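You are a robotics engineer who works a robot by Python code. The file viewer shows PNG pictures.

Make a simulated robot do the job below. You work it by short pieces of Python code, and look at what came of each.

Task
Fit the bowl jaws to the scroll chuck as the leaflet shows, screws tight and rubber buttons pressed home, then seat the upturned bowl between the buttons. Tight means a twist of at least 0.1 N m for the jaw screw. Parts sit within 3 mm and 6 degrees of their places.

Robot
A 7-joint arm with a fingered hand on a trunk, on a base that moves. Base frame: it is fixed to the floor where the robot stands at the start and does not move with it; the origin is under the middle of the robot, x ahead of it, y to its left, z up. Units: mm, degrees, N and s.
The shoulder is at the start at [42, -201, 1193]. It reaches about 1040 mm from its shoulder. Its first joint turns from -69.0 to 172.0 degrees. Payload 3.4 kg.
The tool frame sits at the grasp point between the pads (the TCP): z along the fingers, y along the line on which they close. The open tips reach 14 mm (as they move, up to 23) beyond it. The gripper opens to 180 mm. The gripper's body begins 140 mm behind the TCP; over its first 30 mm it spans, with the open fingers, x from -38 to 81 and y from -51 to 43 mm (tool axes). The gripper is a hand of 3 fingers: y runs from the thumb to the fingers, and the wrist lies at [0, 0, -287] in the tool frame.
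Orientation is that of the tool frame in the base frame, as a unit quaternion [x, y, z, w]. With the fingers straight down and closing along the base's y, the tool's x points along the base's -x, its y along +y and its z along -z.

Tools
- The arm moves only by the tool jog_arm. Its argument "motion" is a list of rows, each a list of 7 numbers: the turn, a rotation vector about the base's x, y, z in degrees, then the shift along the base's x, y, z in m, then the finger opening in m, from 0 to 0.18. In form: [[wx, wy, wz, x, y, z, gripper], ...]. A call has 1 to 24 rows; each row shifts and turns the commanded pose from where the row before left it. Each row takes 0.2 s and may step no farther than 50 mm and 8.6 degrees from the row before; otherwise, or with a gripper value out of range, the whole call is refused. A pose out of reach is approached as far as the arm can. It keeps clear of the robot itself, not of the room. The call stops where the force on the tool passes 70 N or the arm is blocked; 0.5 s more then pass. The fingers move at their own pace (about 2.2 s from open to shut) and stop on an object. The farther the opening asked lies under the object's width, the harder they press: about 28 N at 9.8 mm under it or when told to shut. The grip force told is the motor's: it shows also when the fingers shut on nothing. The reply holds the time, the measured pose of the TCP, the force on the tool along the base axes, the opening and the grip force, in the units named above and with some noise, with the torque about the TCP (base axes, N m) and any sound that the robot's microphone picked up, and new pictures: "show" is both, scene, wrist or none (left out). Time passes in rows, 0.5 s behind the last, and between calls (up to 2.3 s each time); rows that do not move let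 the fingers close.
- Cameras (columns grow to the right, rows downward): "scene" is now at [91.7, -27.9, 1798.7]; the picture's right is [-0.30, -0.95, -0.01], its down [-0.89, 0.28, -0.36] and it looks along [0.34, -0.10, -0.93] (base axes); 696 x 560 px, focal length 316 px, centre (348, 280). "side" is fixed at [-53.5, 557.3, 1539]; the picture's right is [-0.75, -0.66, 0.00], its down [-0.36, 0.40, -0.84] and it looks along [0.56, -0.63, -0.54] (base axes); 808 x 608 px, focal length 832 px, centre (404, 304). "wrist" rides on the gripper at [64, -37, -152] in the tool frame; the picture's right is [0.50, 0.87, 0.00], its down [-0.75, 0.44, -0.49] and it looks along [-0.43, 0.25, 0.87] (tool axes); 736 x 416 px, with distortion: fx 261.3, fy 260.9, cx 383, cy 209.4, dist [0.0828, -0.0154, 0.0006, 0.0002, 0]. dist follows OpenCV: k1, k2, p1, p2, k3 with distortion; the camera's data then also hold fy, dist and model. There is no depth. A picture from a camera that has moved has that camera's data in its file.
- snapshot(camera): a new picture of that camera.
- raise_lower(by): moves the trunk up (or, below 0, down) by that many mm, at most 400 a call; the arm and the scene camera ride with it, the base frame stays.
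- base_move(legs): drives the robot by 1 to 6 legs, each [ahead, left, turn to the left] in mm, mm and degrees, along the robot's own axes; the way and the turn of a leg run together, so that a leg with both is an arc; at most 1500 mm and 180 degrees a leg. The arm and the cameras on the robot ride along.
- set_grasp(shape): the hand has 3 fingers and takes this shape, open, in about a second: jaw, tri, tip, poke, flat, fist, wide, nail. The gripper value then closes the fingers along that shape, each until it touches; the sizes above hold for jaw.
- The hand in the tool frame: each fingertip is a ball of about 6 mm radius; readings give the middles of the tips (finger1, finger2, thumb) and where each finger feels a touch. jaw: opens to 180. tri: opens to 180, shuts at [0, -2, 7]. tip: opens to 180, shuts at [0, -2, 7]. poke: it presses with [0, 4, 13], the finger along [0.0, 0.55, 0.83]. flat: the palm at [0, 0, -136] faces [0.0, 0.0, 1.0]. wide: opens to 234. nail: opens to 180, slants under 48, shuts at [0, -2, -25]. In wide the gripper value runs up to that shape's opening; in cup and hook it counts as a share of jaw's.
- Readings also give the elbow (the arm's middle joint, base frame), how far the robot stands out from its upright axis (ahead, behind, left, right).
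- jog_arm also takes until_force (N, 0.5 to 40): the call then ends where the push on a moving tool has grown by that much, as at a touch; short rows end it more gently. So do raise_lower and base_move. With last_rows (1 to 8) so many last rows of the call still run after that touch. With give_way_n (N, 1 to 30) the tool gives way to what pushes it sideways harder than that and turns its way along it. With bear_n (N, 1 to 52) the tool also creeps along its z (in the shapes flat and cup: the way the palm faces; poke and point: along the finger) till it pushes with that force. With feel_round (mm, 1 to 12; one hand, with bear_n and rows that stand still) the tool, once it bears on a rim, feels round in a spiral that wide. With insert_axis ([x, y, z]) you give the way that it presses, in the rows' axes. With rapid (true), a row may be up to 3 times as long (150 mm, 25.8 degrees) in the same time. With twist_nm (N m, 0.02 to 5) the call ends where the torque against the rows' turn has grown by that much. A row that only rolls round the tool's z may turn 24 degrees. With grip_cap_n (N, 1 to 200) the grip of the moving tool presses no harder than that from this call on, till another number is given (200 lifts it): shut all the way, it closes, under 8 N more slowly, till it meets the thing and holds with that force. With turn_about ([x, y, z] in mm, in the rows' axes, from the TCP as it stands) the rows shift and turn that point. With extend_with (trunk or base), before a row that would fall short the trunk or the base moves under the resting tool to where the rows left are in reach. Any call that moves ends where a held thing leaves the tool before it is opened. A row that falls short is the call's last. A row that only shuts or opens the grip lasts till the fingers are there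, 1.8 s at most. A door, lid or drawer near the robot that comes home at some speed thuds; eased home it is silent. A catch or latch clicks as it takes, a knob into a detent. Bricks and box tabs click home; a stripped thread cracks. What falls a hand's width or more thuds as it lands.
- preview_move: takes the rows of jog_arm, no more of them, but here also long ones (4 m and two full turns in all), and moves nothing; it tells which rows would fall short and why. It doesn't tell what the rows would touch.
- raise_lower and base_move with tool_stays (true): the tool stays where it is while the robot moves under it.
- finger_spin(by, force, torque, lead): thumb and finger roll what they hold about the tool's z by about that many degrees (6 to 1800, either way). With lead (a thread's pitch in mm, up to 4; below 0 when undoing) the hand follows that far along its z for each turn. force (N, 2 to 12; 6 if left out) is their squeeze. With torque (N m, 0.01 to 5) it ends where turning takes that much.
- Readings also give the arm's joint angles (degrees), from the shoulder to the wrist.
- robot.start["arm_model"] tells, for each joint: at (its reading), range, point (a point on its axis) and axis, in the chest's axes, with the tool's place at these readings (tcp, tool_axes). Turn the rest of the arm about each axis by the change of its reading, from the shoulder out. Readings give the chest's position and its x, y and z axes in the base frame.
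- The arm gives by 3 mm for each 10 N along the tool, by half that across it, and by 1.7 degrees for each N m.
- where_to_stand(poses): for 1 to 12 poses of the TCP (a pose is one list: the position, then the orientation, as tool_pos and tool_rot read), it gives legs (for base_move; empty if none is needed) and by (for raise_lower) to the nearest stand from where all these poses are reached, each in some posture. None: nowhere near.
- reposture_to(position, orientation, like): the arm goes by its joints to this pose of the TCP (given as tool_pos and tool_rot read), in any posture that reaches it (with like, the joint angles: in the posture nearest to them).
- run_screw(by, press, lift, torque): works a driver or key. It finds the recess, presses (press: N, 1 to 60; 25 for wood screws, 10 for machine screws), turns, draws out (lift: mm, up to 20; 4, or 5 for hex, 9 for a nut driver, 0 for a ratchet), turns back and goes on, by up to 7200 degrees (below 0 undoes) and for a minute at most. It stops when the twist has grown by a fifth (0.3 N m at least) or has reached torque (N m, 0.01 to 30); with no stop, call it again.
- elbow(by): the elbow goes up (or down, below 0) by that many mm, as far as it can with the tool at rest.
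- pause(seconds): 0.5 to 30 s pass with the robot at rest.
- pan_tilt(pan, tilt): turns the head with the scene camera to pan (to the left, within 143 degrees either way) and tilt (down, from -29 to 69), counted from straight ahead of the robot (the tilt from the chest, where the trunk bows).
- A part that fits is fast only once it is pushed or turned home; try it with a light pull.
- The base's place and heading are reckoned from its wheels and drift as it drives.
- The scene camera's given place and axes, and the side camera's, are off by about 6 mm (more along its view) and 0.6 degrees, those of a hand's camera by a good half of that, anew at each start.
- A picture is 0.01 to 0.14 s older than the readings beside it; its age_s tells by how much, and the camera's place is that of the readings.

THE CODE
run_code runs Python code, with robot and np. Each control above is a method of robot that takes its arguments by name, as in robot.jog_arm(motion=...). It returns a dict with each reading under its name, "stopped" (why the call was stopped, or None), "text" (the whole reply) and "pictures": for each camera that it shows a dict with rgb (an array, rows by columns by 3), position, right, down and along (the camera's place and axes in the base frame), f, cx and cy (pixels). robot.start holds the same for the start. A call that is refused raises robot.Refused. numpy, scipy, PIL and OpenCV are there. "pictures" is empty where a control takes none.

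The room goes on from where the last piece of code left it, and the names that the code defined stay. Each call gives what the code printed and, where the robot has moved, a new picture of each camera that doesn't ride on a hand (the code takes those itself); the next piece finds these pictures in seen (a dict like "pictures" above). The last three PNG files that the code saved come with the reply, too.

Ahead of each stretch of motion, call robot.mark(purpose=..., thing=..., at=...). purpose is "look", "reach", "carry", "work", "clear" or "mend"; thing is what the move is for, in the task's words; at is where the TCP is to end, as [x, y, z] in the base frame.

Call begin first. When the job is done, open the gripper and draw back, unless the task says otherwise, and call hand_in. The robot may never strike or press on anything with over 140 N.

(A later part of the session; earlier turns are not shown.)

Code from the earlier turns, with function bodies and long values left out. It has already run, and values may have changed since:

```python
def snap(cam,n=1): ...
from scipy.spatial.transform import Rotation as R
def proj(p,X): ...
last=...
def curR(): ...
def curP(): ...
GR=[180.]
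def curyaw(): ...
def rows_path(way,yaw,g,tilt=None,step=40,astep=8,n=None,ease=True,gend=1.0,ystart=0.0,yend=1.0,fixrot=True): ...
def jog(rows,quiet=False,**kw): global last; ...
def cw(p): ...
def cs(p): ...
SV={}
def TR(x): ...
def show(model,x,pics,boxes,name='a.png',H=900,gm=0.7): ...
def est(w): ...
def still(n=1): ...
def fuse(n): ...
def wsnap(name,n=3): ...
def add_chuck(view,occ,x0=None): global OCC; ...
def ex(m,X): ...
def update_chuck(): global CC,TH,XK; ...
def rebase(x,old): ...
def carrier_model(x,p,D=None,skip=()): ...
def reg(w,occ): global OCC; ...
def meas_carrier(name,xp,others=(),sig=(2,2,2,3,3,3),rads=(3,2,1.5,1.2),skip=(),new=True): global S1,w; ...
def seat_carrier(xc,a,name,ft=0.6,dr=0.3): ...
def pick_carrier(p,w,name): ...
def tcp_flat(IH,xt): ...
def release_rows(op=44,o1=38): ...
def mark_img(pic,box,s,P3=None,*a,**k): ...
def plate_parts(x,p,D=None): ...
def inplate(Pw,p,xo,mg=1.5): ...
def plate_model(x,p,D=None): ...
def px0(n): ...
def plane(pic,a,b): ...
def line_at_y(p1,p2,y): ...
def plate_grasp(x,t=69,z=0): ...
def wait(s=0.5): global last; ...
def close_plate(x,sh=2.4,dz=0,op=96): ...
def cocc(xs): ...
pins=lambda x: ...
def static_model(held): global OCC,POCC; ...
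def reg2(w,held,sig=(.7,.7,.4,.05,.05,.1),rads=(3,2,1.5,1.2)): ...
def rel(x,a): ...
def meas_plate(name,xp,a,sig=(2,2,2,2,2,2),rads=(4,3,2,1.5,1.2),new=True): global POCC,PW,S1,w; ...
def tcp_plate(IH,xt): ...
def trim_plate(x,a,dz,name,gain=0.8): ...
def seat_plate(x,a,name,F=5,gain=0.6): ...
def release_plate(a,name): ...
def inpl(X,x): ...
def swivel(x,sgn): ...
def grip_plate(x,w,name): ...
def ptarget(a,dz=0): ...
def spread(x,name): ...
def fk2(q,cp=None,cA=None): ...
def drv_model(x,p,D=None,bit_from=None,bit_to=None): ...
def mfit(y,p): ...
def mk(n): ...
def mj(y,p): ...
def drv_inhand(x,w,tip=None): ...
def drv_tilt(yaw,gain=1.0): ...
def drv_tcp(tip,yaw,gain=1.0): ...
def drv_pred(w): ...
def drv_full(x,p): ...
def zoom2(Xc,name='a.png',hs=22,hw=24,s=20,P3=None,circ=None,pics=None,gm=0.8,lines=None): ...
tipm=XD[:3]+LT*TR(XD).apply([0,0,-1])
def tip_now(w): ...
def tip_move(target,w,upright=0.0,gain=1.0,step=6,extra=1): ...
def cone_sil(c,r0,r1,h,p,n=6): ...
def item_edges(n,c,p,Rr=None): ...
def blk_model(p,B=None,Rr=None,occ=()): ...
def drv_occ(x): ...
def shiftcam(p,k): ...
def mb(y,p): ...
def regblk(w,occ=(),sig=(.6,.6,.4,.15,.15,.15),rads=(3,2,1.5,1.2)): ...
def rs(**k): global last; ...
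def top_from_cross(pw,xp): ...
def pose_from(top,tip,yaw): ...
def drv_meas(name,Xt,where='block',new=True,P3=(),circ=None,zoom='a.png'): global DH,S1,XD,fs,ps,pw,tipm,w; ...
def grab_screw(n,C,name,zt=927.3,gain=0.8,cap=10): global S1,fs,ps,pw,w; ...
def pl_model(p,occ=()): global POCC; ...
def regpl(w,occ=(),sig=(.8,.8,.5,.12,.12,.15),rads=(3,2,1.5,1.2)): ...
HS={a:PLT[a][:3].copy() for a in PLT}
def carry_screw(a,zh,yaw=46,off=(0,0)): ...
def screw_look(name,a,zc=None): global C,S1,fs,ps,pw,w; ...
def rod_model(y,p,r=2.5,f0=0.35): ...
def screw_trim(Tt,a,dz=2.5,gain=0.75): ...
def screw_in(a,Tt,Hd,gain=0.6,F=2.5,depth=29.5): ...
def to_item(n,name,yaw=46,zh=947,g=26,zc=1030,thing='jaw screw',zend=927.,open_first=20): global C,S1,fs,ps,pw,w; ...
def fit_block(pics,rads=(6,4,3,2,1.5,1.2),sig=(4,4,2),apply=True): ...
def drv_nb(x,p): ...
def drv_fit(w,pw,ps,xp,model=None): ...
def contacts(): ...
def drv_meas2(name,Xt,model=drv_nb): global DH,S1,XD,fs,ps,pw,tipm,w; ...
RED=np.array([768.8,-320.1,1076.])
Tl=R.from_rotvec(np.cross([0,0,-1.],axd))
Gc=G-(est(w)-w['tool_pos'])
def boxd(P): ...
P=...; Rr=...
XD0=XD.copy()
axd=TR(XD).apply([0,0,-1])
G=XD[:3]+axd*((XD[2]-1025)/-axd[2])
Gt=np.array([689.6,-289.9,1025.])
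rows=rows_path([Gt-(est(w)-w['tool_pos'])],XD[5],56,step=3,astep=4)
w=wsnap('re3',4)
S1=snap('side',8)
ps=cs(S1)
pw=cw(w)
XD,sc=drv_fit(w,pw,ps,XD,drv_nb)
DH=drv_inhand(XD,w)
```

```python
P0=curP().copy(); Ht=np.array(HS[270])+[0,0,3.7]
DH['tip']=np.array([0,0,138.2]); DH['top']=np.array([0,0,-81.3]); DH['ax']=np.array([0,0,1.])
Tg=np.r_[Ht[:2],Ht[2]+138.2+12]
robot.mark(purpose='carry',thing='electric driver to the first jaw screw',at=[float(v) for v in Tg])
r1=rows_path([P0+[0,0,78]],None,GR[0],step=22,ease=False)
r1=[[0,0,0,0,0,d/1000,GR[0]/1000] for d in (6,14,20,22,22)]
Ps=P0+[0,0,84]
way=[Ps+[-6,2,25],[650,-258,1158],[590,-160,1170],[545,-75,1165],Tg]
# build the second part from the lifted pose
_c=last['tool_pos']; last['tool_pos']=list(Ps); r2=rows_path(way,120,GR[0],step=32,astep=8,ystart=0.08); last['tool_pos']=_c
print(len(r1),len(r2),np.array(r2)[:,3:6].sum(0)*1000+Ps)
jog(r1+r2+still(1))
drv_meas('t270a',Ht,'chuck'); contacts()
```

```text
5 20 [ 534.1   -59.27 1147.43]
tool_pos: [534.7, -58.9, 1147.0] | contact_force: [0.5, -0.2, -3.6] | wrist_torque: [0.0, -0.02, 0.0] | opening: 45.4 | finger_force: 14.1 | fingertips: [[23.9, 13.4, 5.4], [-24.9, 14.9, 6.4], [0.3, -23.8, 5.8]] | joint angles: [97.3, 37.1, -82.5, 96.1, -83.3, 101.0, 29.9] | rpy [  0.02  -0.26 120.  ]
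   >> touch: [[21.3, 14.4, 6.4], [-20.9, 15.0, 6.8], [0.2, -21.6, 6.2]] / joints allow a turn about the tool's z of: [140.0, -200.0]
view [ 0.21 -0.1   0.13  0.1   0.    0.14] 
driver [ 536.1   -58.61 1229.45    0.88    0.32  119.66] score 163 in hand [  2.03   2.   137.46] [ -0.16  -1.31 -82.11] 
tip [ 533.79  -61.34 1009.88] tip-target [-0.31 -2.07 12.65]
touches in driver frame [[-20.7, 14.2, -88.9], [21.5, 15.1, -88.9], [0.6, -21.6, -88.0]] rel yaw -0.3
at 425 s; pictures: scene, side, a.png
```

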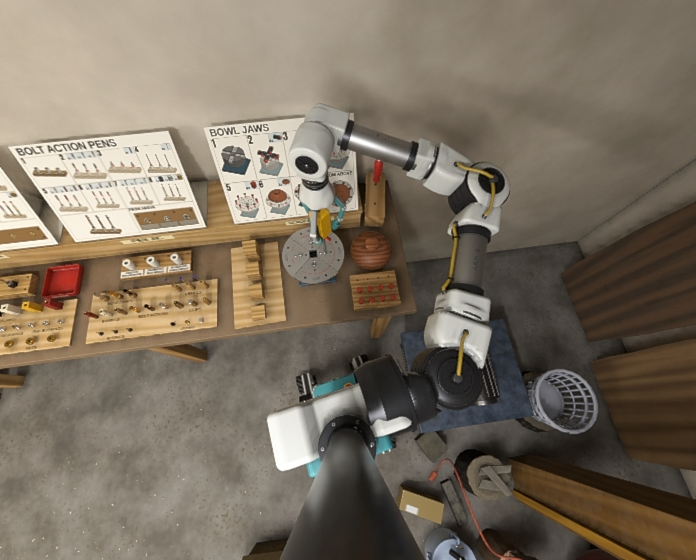

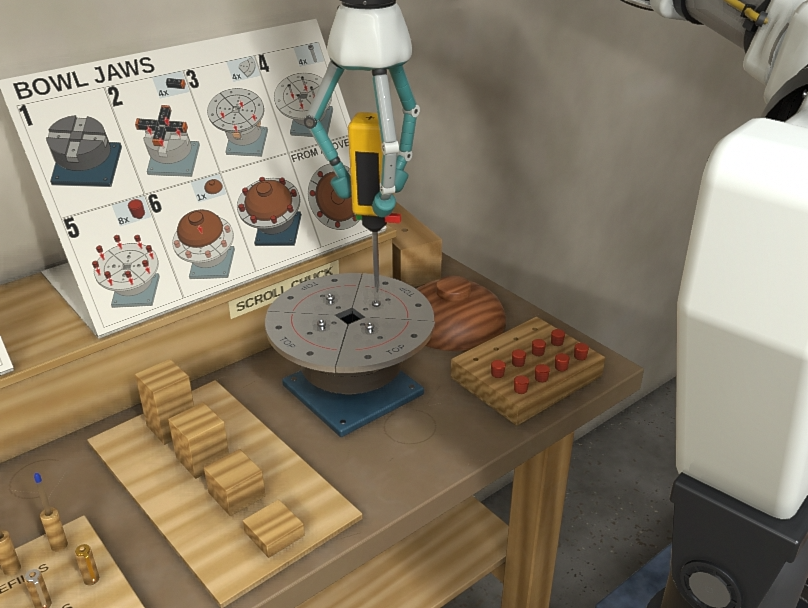

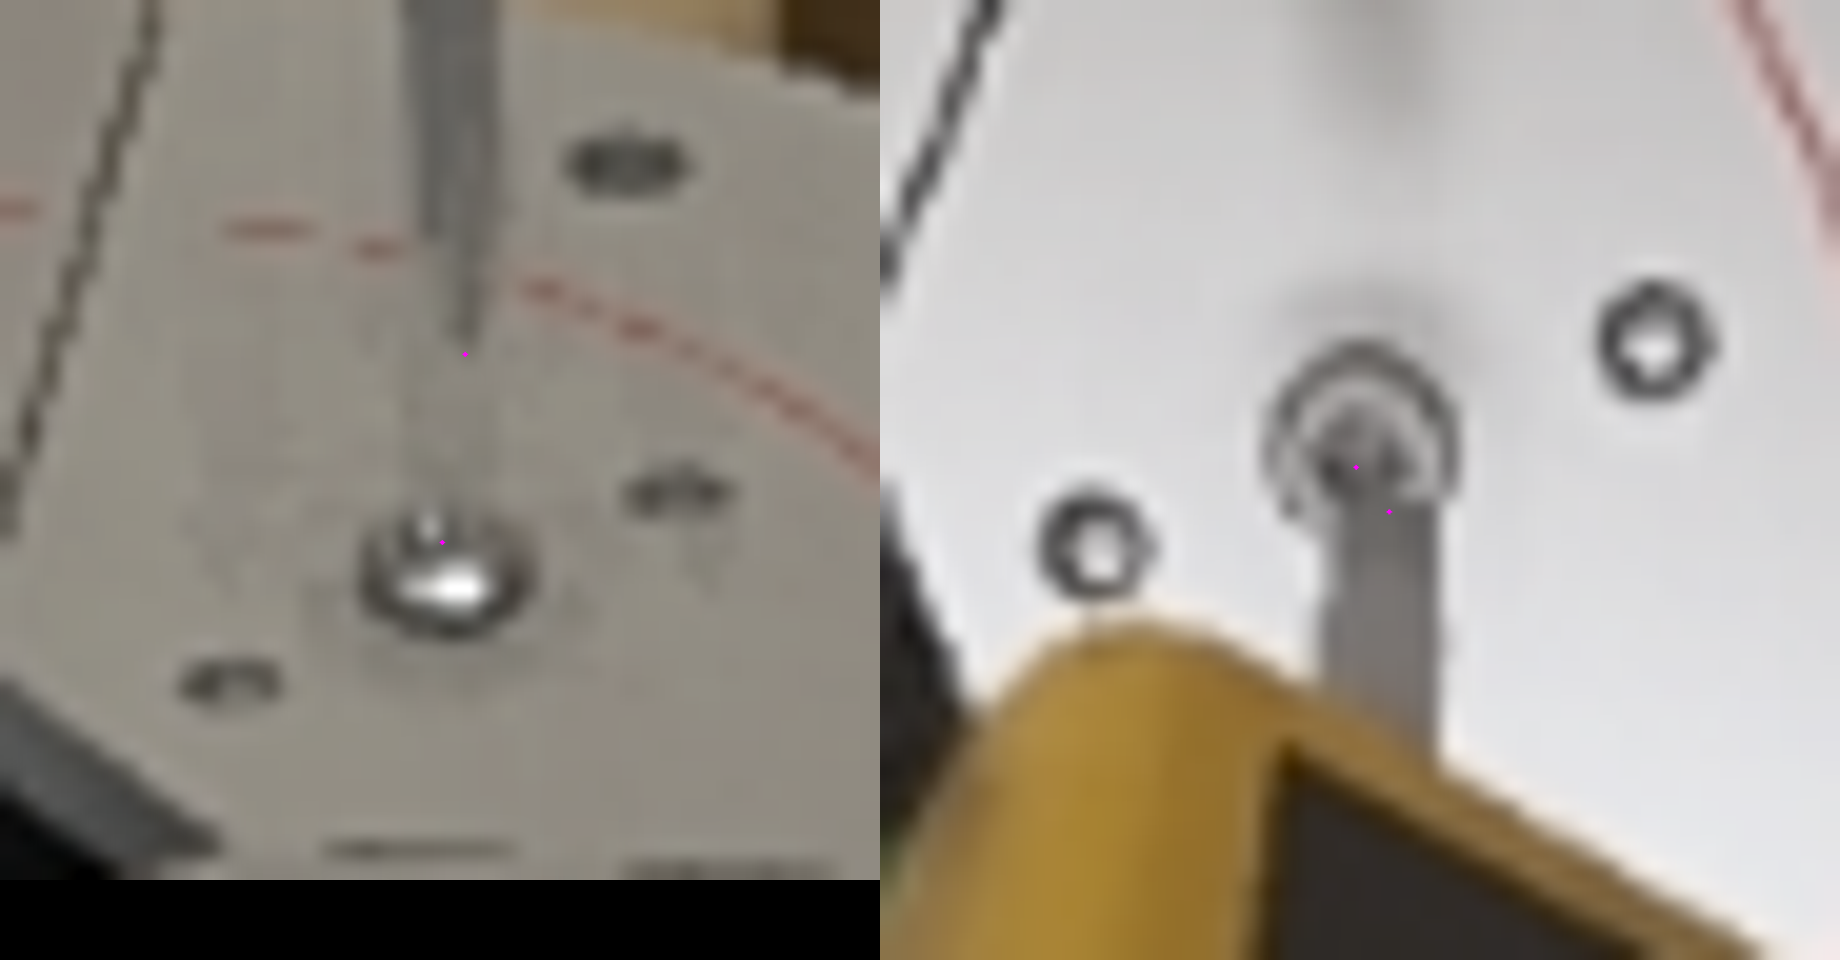

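```python
robot.mark(purpose='reach',thing='recess of the first jaw screw',at=[float(v) for v in curP()+(Ht+[0,0,-3]-tipm)])
jog(tip_move(Ht+[0,0,3],w,gain=0.85,step=4,extra=0))
drv_meas('t270b',Ht,'chuck')
```

```text
tool_pos: [535.0, -57.7, 1138.9] | contact_force: [-0.2, -0.2, -3.5] | wrist_torque: [-0.01, 0.02, 0.02] | opening: 45.5 | finger_force: 14.1 | fingertips: [[23.9, 13.4, 5.4], [-24.2, 14.8, 6.5], [0.3, -23.8, 5.8]] | joint angles: [96.5, 37.1, -82.8, 96.5, -84.0, 100.2, 30.2] | rpy [  0.11  -0.2  120.  ]
   >> touch: [[20.9, 14.4, 5.5], [-20.7, 15.0, 6.3], [0.1, -21.4, 5.4]] / joints allow a turn about the tool's z of: [140.0, -200.0]
view [ 0.05  0.72 -0.86  0.05  0.05  0.13] 
driver [ 535.83  -56.81 1219.21    0.93    0.21  119.65] score 166 in hand [  0.82   1.96 139.03] [ -0.74  -1.19 -80.54] 
tip [533.12 -59.29 999.64] tip-target [-0.98 -0.02  2.42]
at 426 s; pictures: scene, side, a.png
```

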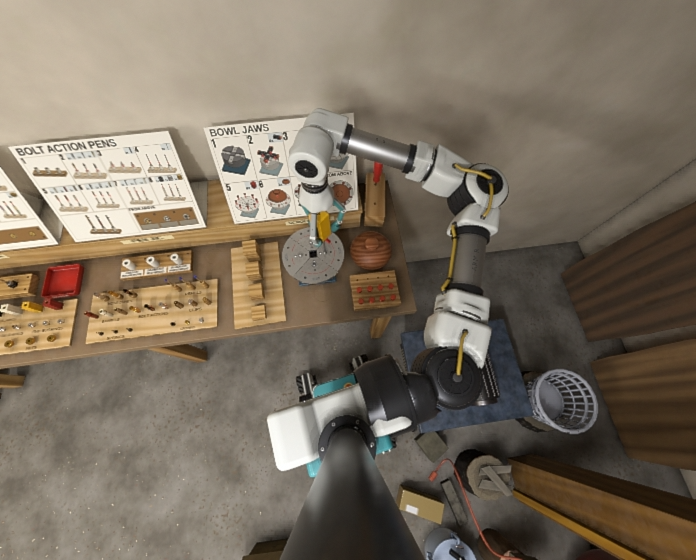

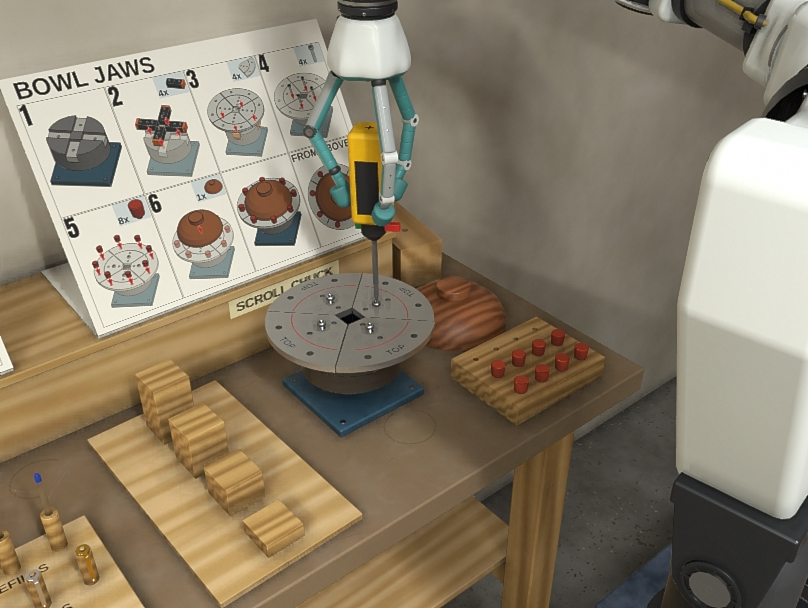

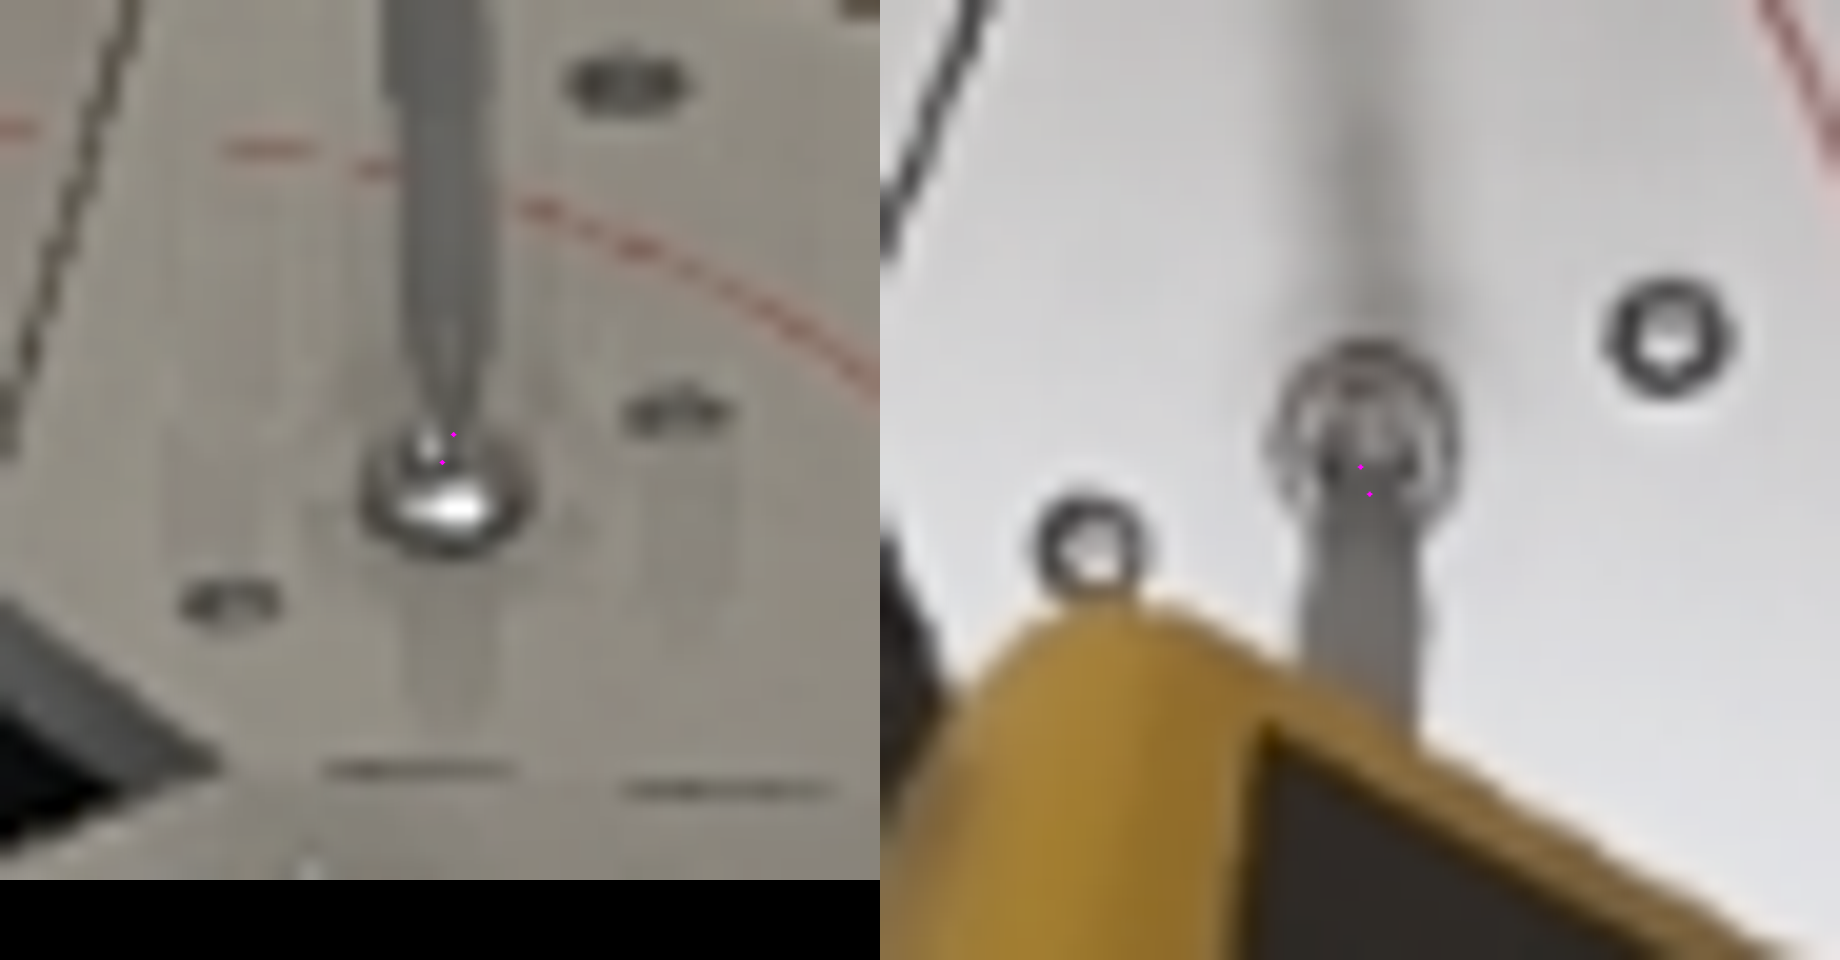

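```python
def rd(n=8):
    F=[];T=[];P=[]
    for i in range(n):
        r=robot.snapshot(camera='wrist'); 
        if 'contact_force' not in r: return None
        F.append(r['contact_force']);T.append(r['wrist_torque']);P.append(r['tool_pos'])
    return np.mean(F,0),np.mean(T,0),np.mean(P,0)
print('free',rd(10))
g=GR[0]/1000
rows=[[0,0,0,0.0003,0,-0.0008,g]]*2+[[0,0,0,0,0,-0.0006,g]]*14
jog(rows,until_force=3.5)
print(rd(10))
drv_meas('t270c',Ht,'chuck'); contacts()
```

```text
free None
stopped: stopped in row 12: the force on the tool changed by as much as was asked; the commanded pose now lies on the row's line, as far along as the tool got | tool_pos: [535.9, -57.7, 1133.5] | contact_force: [0.5, 0.0, -1.4] | wrist_torque: [-0.02, -0.08, -0.01] | opening: 45.3 | finger_force: 13.9 | fingertips: [[23.9, 13.4, 5.4], [-24.0, 15.3, 6.1], [0.3, -23.8, 5.8]] | joint angles: [96.1, 37.1, -83.0, 96.6, -84.4, 99.9, 30.2] | rpy [ -0.04  -0.16 120.  ]
   >> touch: [[21.1, 14.2, 7.2], [-21.5, 15.0, 5.9], [-0.2, -20.8, 5.8]] / joints allow a turn about the tool's z of: [140.0, -200.0] / stopped in row 12: the force on the tool changed by as much as was asked; the commanded pose now lies on the row's line, as far along as the tool got
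None
view [-0.18  0.73 -0.46  0.1   0.09  0.12] 
driver [ 535.77  -56.21 1214.72    0.76    0.6   119.75] score 162 in hand [  1.26   2.25 138.34] [ -1.62  -0.84 -81.22] 
tip [534.37 -59.65 995.15] tip-target [ 0.27 -0.38 -2.08]
touches in driver frame [[-21.6, 13.7, -88.9], [21.0, 14.7, -87.1], [-0.2, -21.2, -86.7]] rel yaw -0.2
at 429 s; pictures: scene, side, a.png
```

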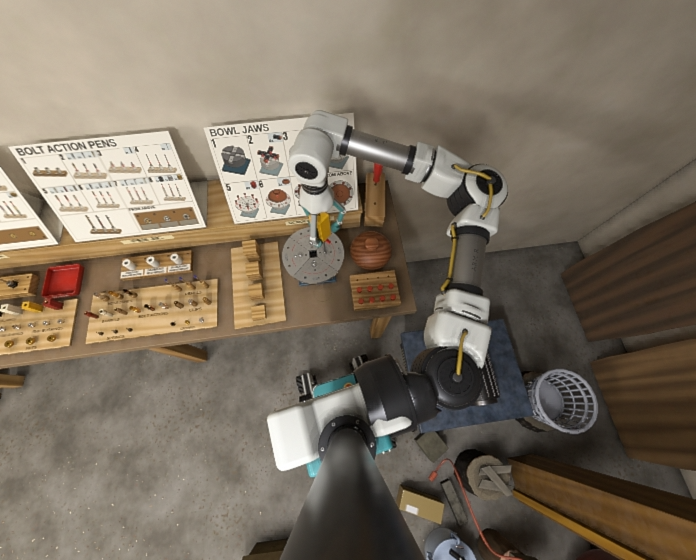

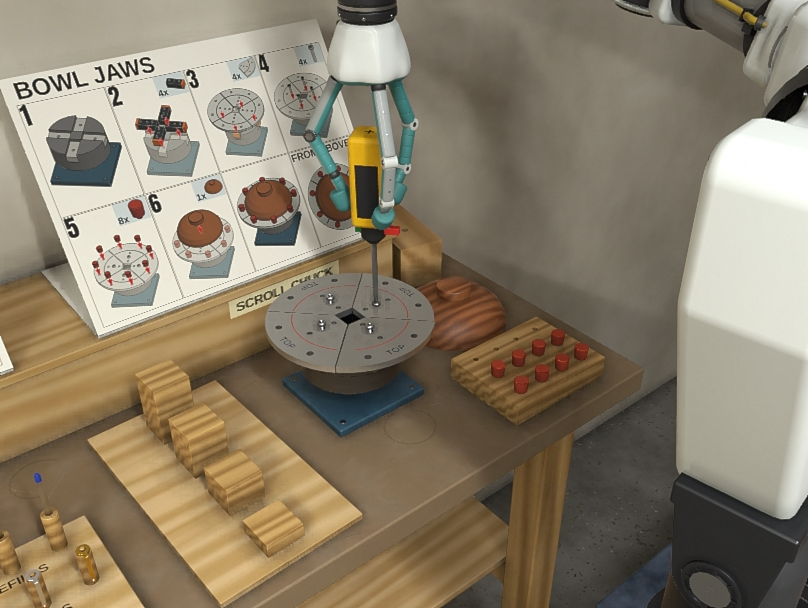

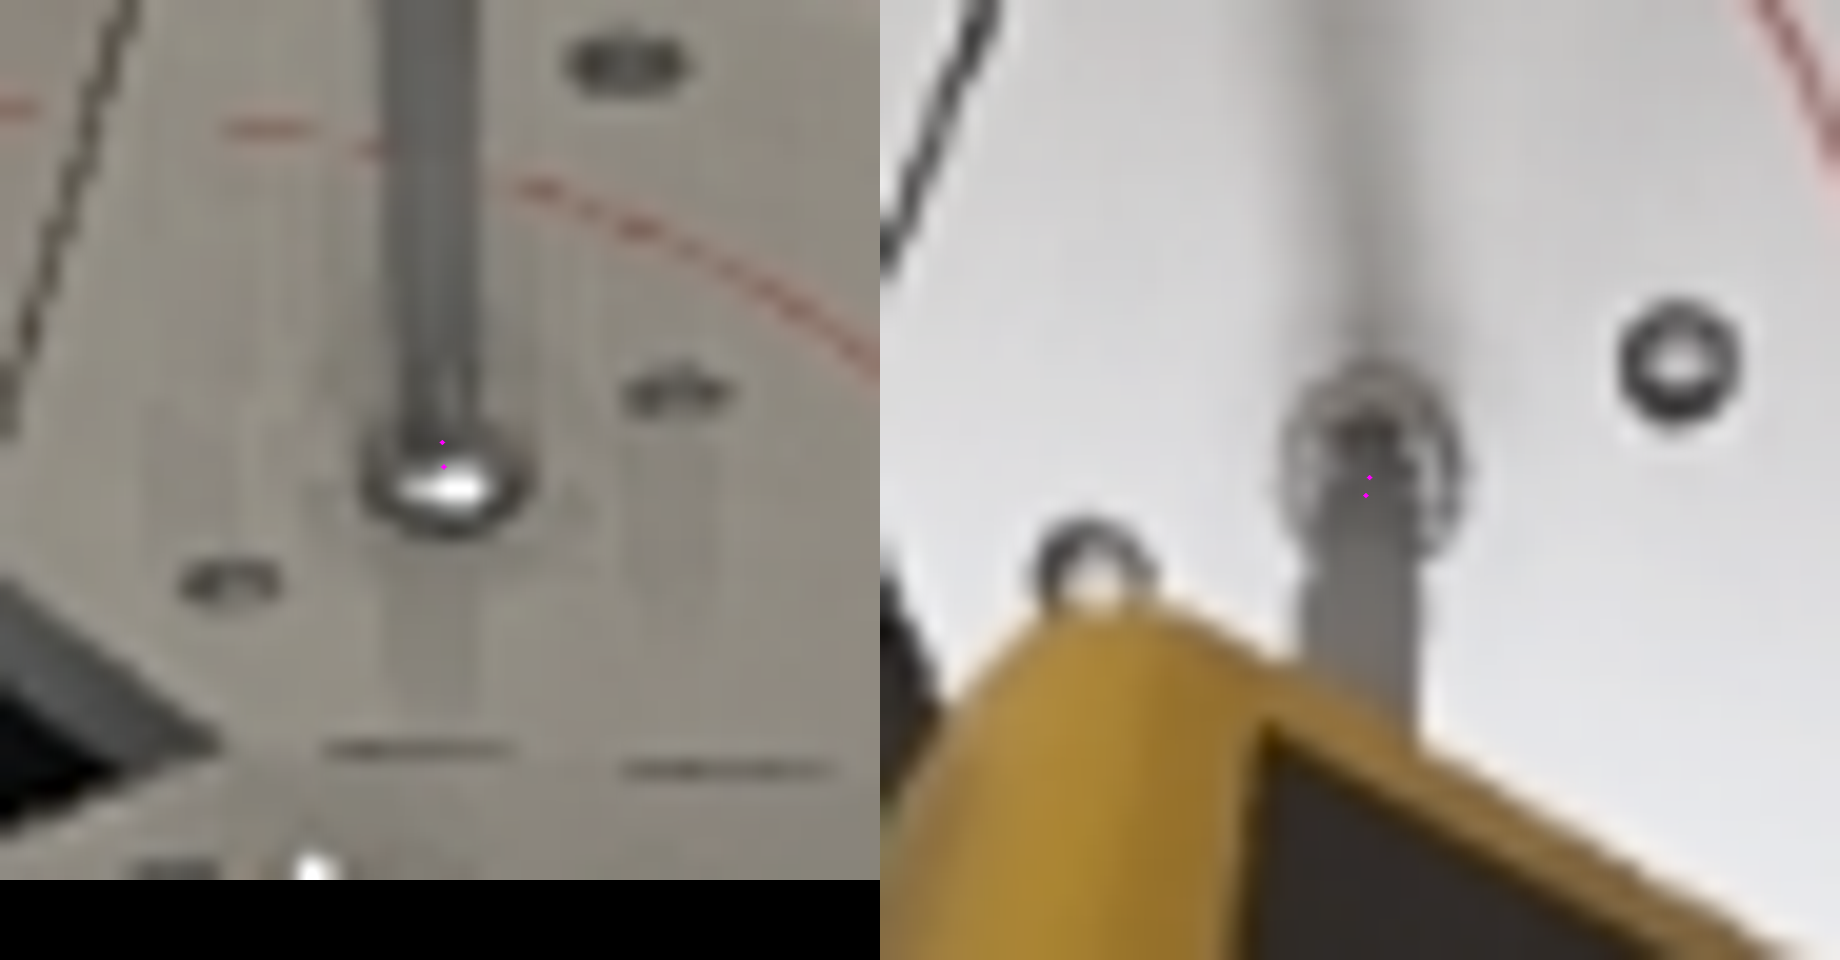

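```python
robot.mark(purpose='work',thing='tighten the first jaw screw',at=[float(v) for v in curP()])
ta=[float(v) for v in (np.r_[Ht[:2],tipm[2]]-est(w))]; print(ta)
rows=[[0,0,-2,0,0,-0.0005,g]]*3+[[0,0,-3,0,0,0,g]]*12
jog(rows,twist_nm=0.15,turn_about=ta)
drv_meas('t270d',Ht,'chuck'); contacts()
```

```text
[-1.691573644539858, -1.458268154647385, -138.34476398297954]
tool_pos: [537.2, -57.9, 1133.8] | contact_force: [0.4, 0.1, 0.0] | wrist_torque: [-0.02, -0.03, 0.02] | opening: 44.6 | finger_force: 13.9 | fingertips: [[23.4, 15.3, 6.8], [-24.6, 14.9, 5.9], [0.3, -23.8, 5.8]] | joint angles: [96.5, 37.2, -83.6, 96.4, -84.2, 99.6, 71.6] | rpy [ 0.09 -0.07 78.23]
   >> touch: [[21.5, 14.6, 6.4], [-20.7, 15.0, 5.8], [-0.5, -20.0, 6.3]] / joints allow a turn about the tool's z of: [100.0, -240.0]
view [-0.43  0.12 -0.53  0.06 -0.19  0.32] 
driver [ 537.03  -58.26 1214.66    0.62    0.53   77.99] score 172 in hand [  2.16   2.07 138.49] [ -0.15   0.01 -81.09] 
tip [534.27 -59.77 995.08] tip-target [ 0.17 -0.5  -2.15]
touches in driver frame [[-20.8, 13.7, -87.8], [21.4, 14.3, -86.8], [1.4, -20.8, -87.2]] rel yaw -0.2
at 432 s; pictures: scene, side, a.png
```

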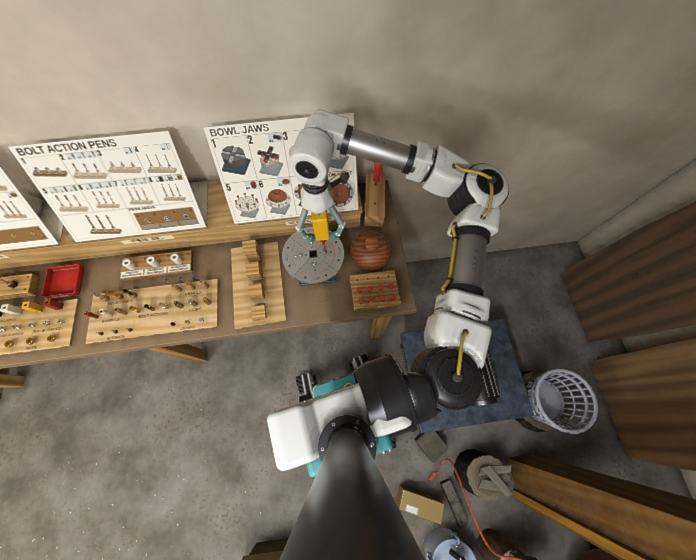

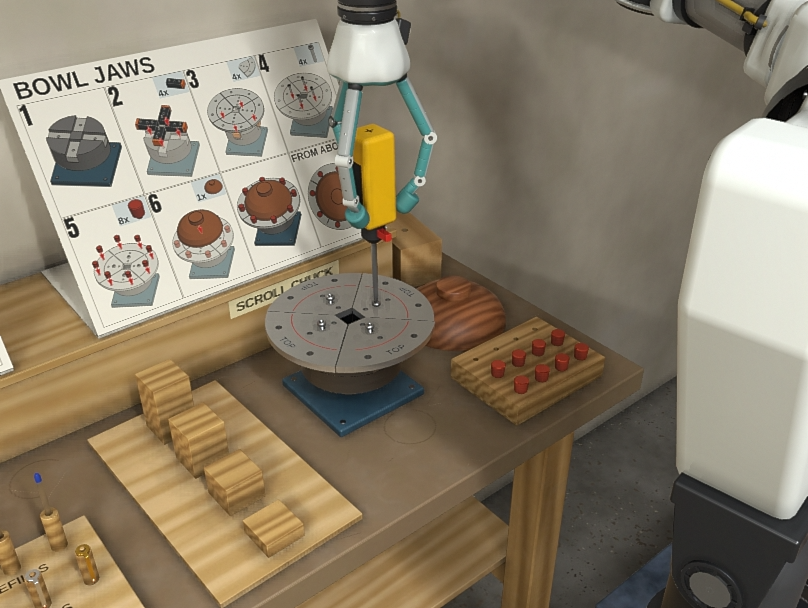

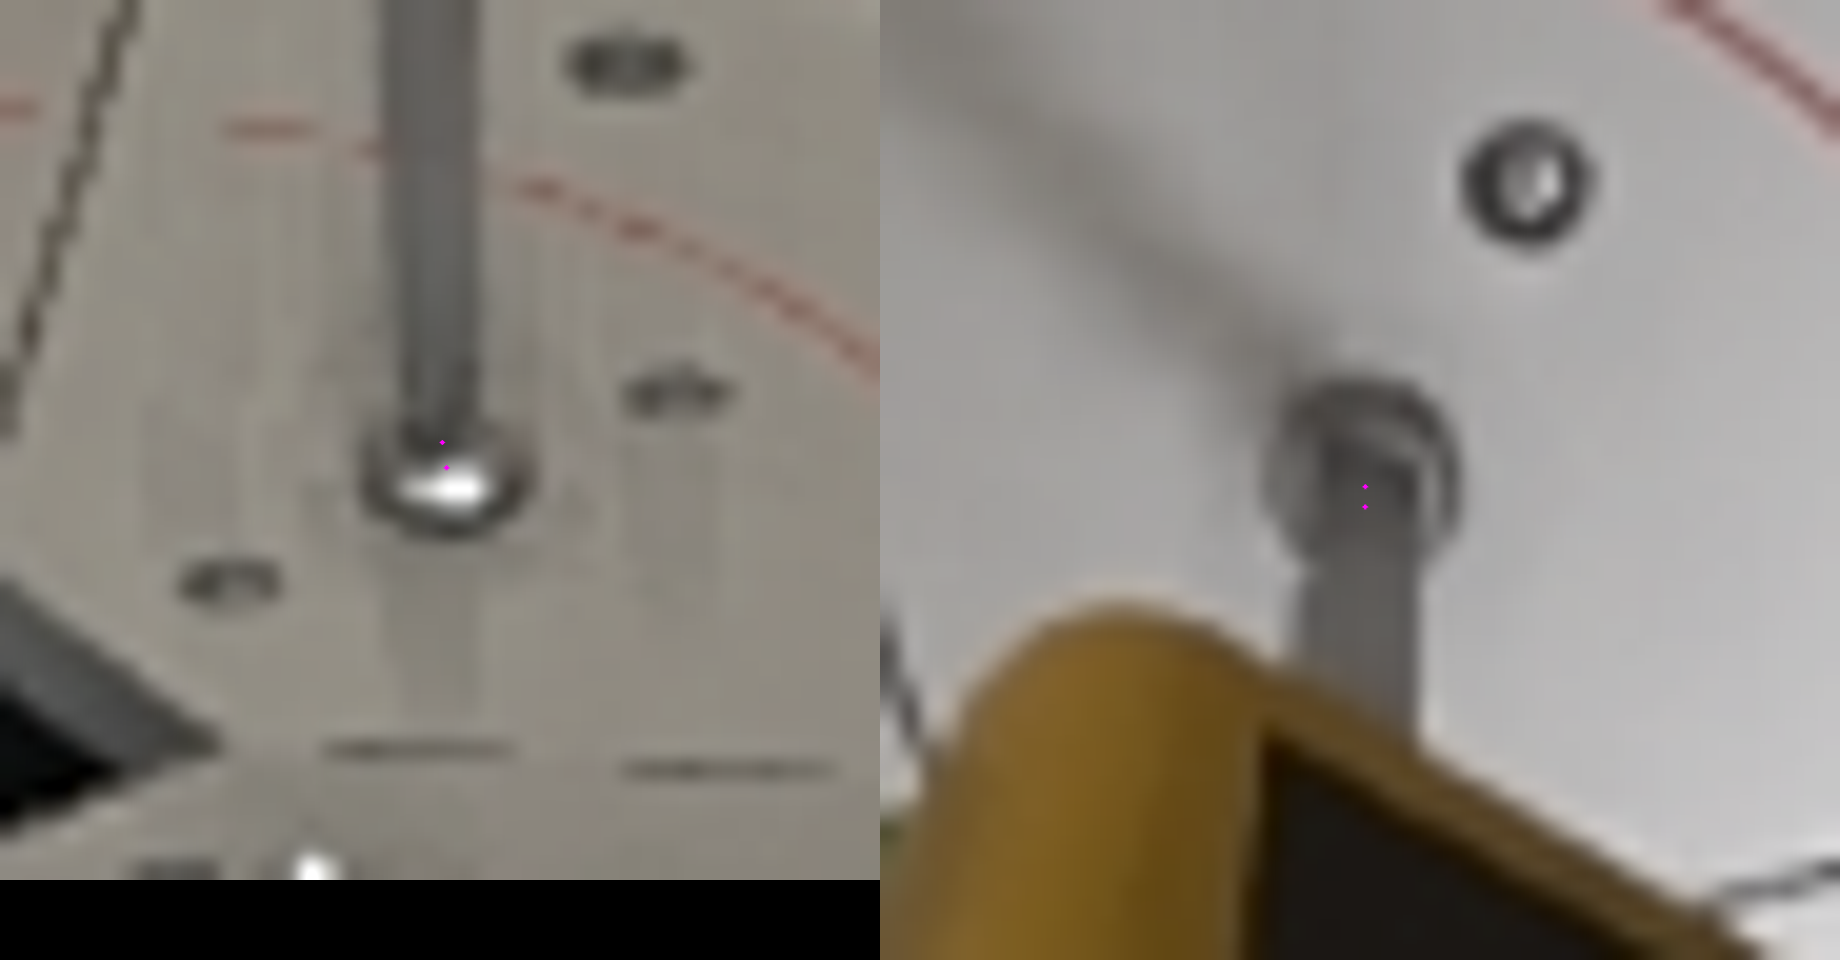

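```python
ta=[float(v) for v in (np.r_[Ht[:2],tipm[2]]-est(w))]; print(ta)
rows=[[0,0,-3,0,0,-0.0005,g]]*3+[[0,0,-4,0,0,0,g]]*16
jog(rows,twist_nm=0.15,turn_about=ta)
drv_meas('t270e',Ht,'chuck'); contacts()
```

```text
[-2.8133247701352957, -0.9829952784486196, -138.48485194962643]
tool_pos: [534.7, -62.8, 1130.9] | contact_force: [0.5, -0.5, 0.4] | wrist_torque: [-0.03, -0.01, 0.0] | opening: 45.0 | finger_force: 14.2 | fingertips: [[23.4, 15.3, 6.8], [-23.5, 14.8, 6.9], [-0.4, -24.4, 5.9]] | joint angles: [97.9, 38.0, -85.8, 96.9, -83.2, 98.0, 144.3] | rpy [ 0.11 -0.01  5.27]
   >> touch: [[20.9, 15.2, 5.7], [-21.7, 14.4, 6.0], [0.1, -19.6, 5.7]] / joints allow a turn about the tool's z of: [30.0, -310.0]
view [ 0.74 -0.99 -0.53  0.15  0.11  0.15] 
driver [ 536.34  -64.2  1213.55    1.41    0.51    5.72] score 157 in hand [  1.     3.5  137.66] [ -1.02  -1.44 -81.88] 
tip [533.86 -59.04 994.02] tip-target [-0.24  0.23 -3.21]
touches in driver frame [[-21.0, 14.8, -88.1], [21.6, 13.7, -88.0], [-0.5, -20.1, -87.2]] rel yaw 0.4
at 437 s; pictures: scene, side, a.png
```

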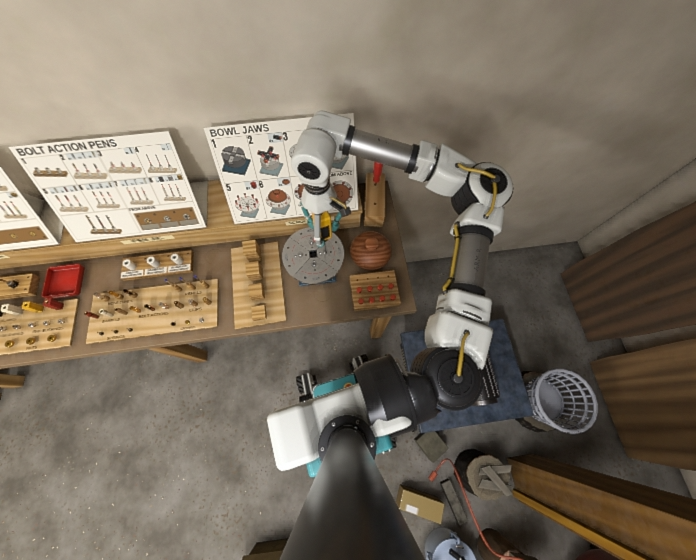

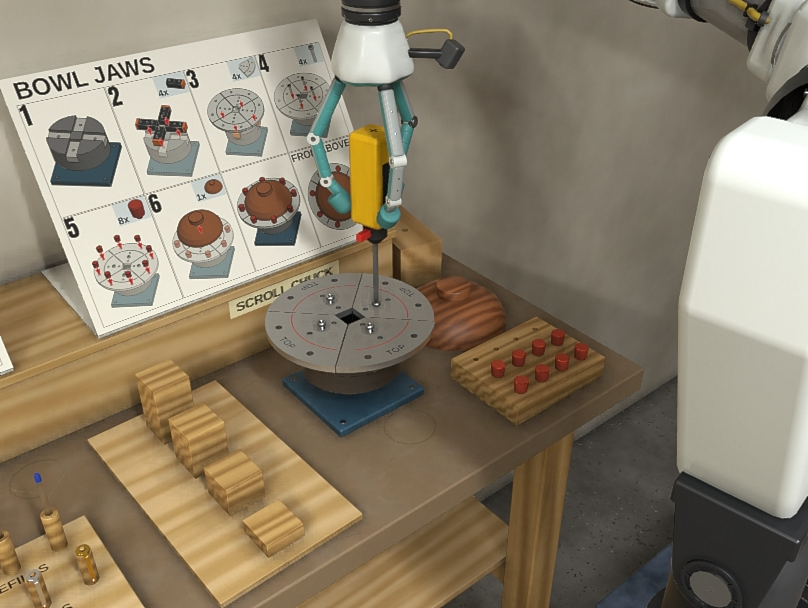

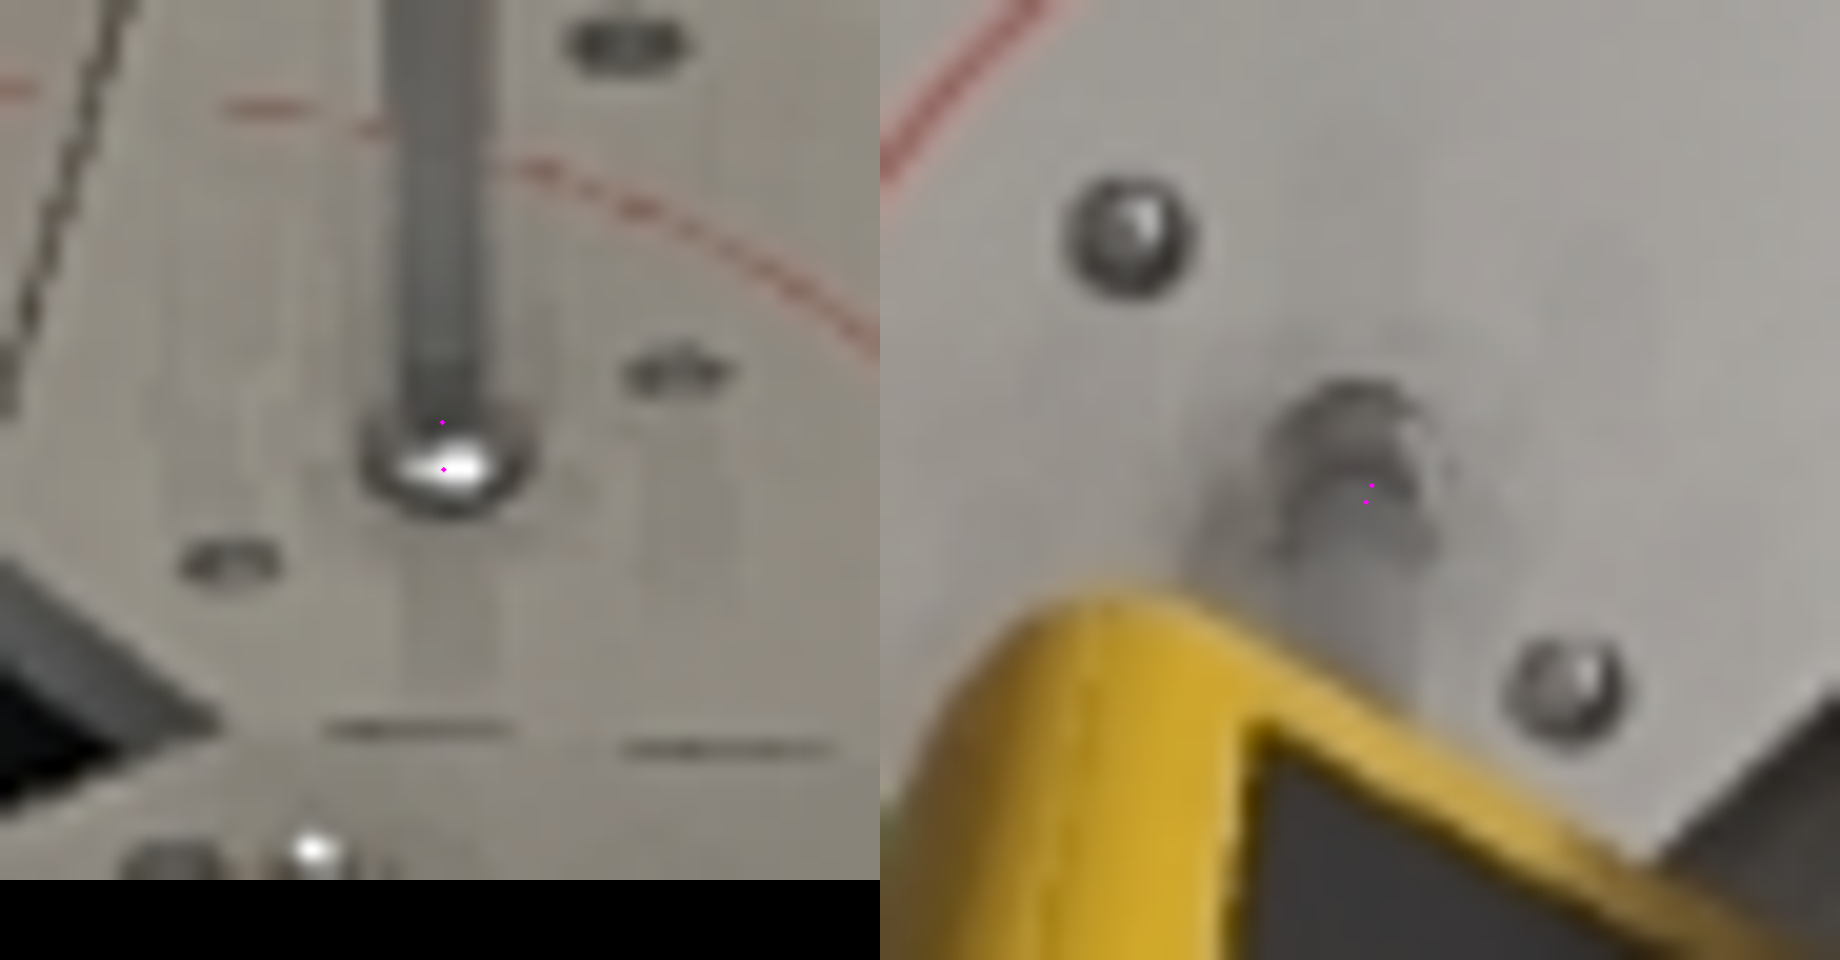

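```python
ta=[float(v) for v in (np.r_[Ht[:2],tipm[2]]-est(w))]; print(ta)
rows=[[0,0,-3,0,0,-0.0003,g]]*3+[[0,0,-3,0,0,0,g]]*4
jog(rows,twist_nm=0.15,turn_about=ta)
drv_meas('t270f',Ht,'chuck'); contacts()
def prof(S,a,dz=2):
    p=cs(S); uv=proj(p,np.array(HS[a])+[0,0,dz]); u0,v0=int(round(uv[0])),int(round(uv[1]))
    return S['rgb'][v0-6:v0+7,u0-2:u0+3].astype(float).mean((1,2))
for k in ('t270a','t270b','t270c','t270d','t270e','t270f'):
    print(k,prof(SV[k],270).round(0))
```

```text
[-1.0910736735688715, 3.4342486266114847, -137.65148533591685]
tool_pos: [533.4, -61.9, 1131.6] | contact_force: [0.2, -0.6, 1.8] | wrist_torque: [-0.02, 0.03, 0.05] | opening: 45.1 | finger_force: 14.1 | fingertips: [[23.4, 15.3, 6.8], [-24.8, 14.6, 5.4], [-0.4, -24.4, 5.9]] | joint angles: [98.1, 38.3, -86.2, 97.2, -82.9, 97.6, 165.5] | rpy [  0.21   0.15 -15.87]
   >> touch: [[21.6, 14.5, 6.0], [-20.8, 15.2, 7.0], [-0.2, -20.0, 6.1]] / joints allow a turn about the tool's z of: [10.0, -330.0]
view [ 1.05 -1.27  0.69  0.06  0.16  0.12] 
driver [ 534.67  -64.06 1214.29    0.77    0.11  -16.04] score 164 in hand [ -1.25   0.92 137.04] [ -1.11  -1.22 -82.55] 
tip [535.07 -61.11 994.71] tip-target [ 0.97 -1.84 -2.51]
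touches in driver frame [[-22.8, 14.8, -88.7], [19.6, 15.6, -89.7], [-0.9, -19.6, -88.5]] rel yaw -0.2
t270a [109. 106. 108.  99.  90.  77. 125. 191.  80.  58. 103. 107. 111.]
t270b [ 82.  82.  85.  87.  88.  65. 120. 191.  80.  57.  99. 104. 105.]
t270c [ 74.  71.  75.  74.  61.  60. 115. 192.  80.  56. 100. 104. 107.]
t270d [ 75.  70.  71.  70.  57.  62. 117. 191.  80.  57.  99. 104. 107.]
t270e [ 72.  71.  62.  61.  56.  57. 117. 191.  80.  57. 100. 103. 107.]
t270f [ 73.  71.  68.  66.  55.  57. 116. 191.  80.  56. 100. 102. 104.]
at 442 s; pictures: scene, side, a.png
```

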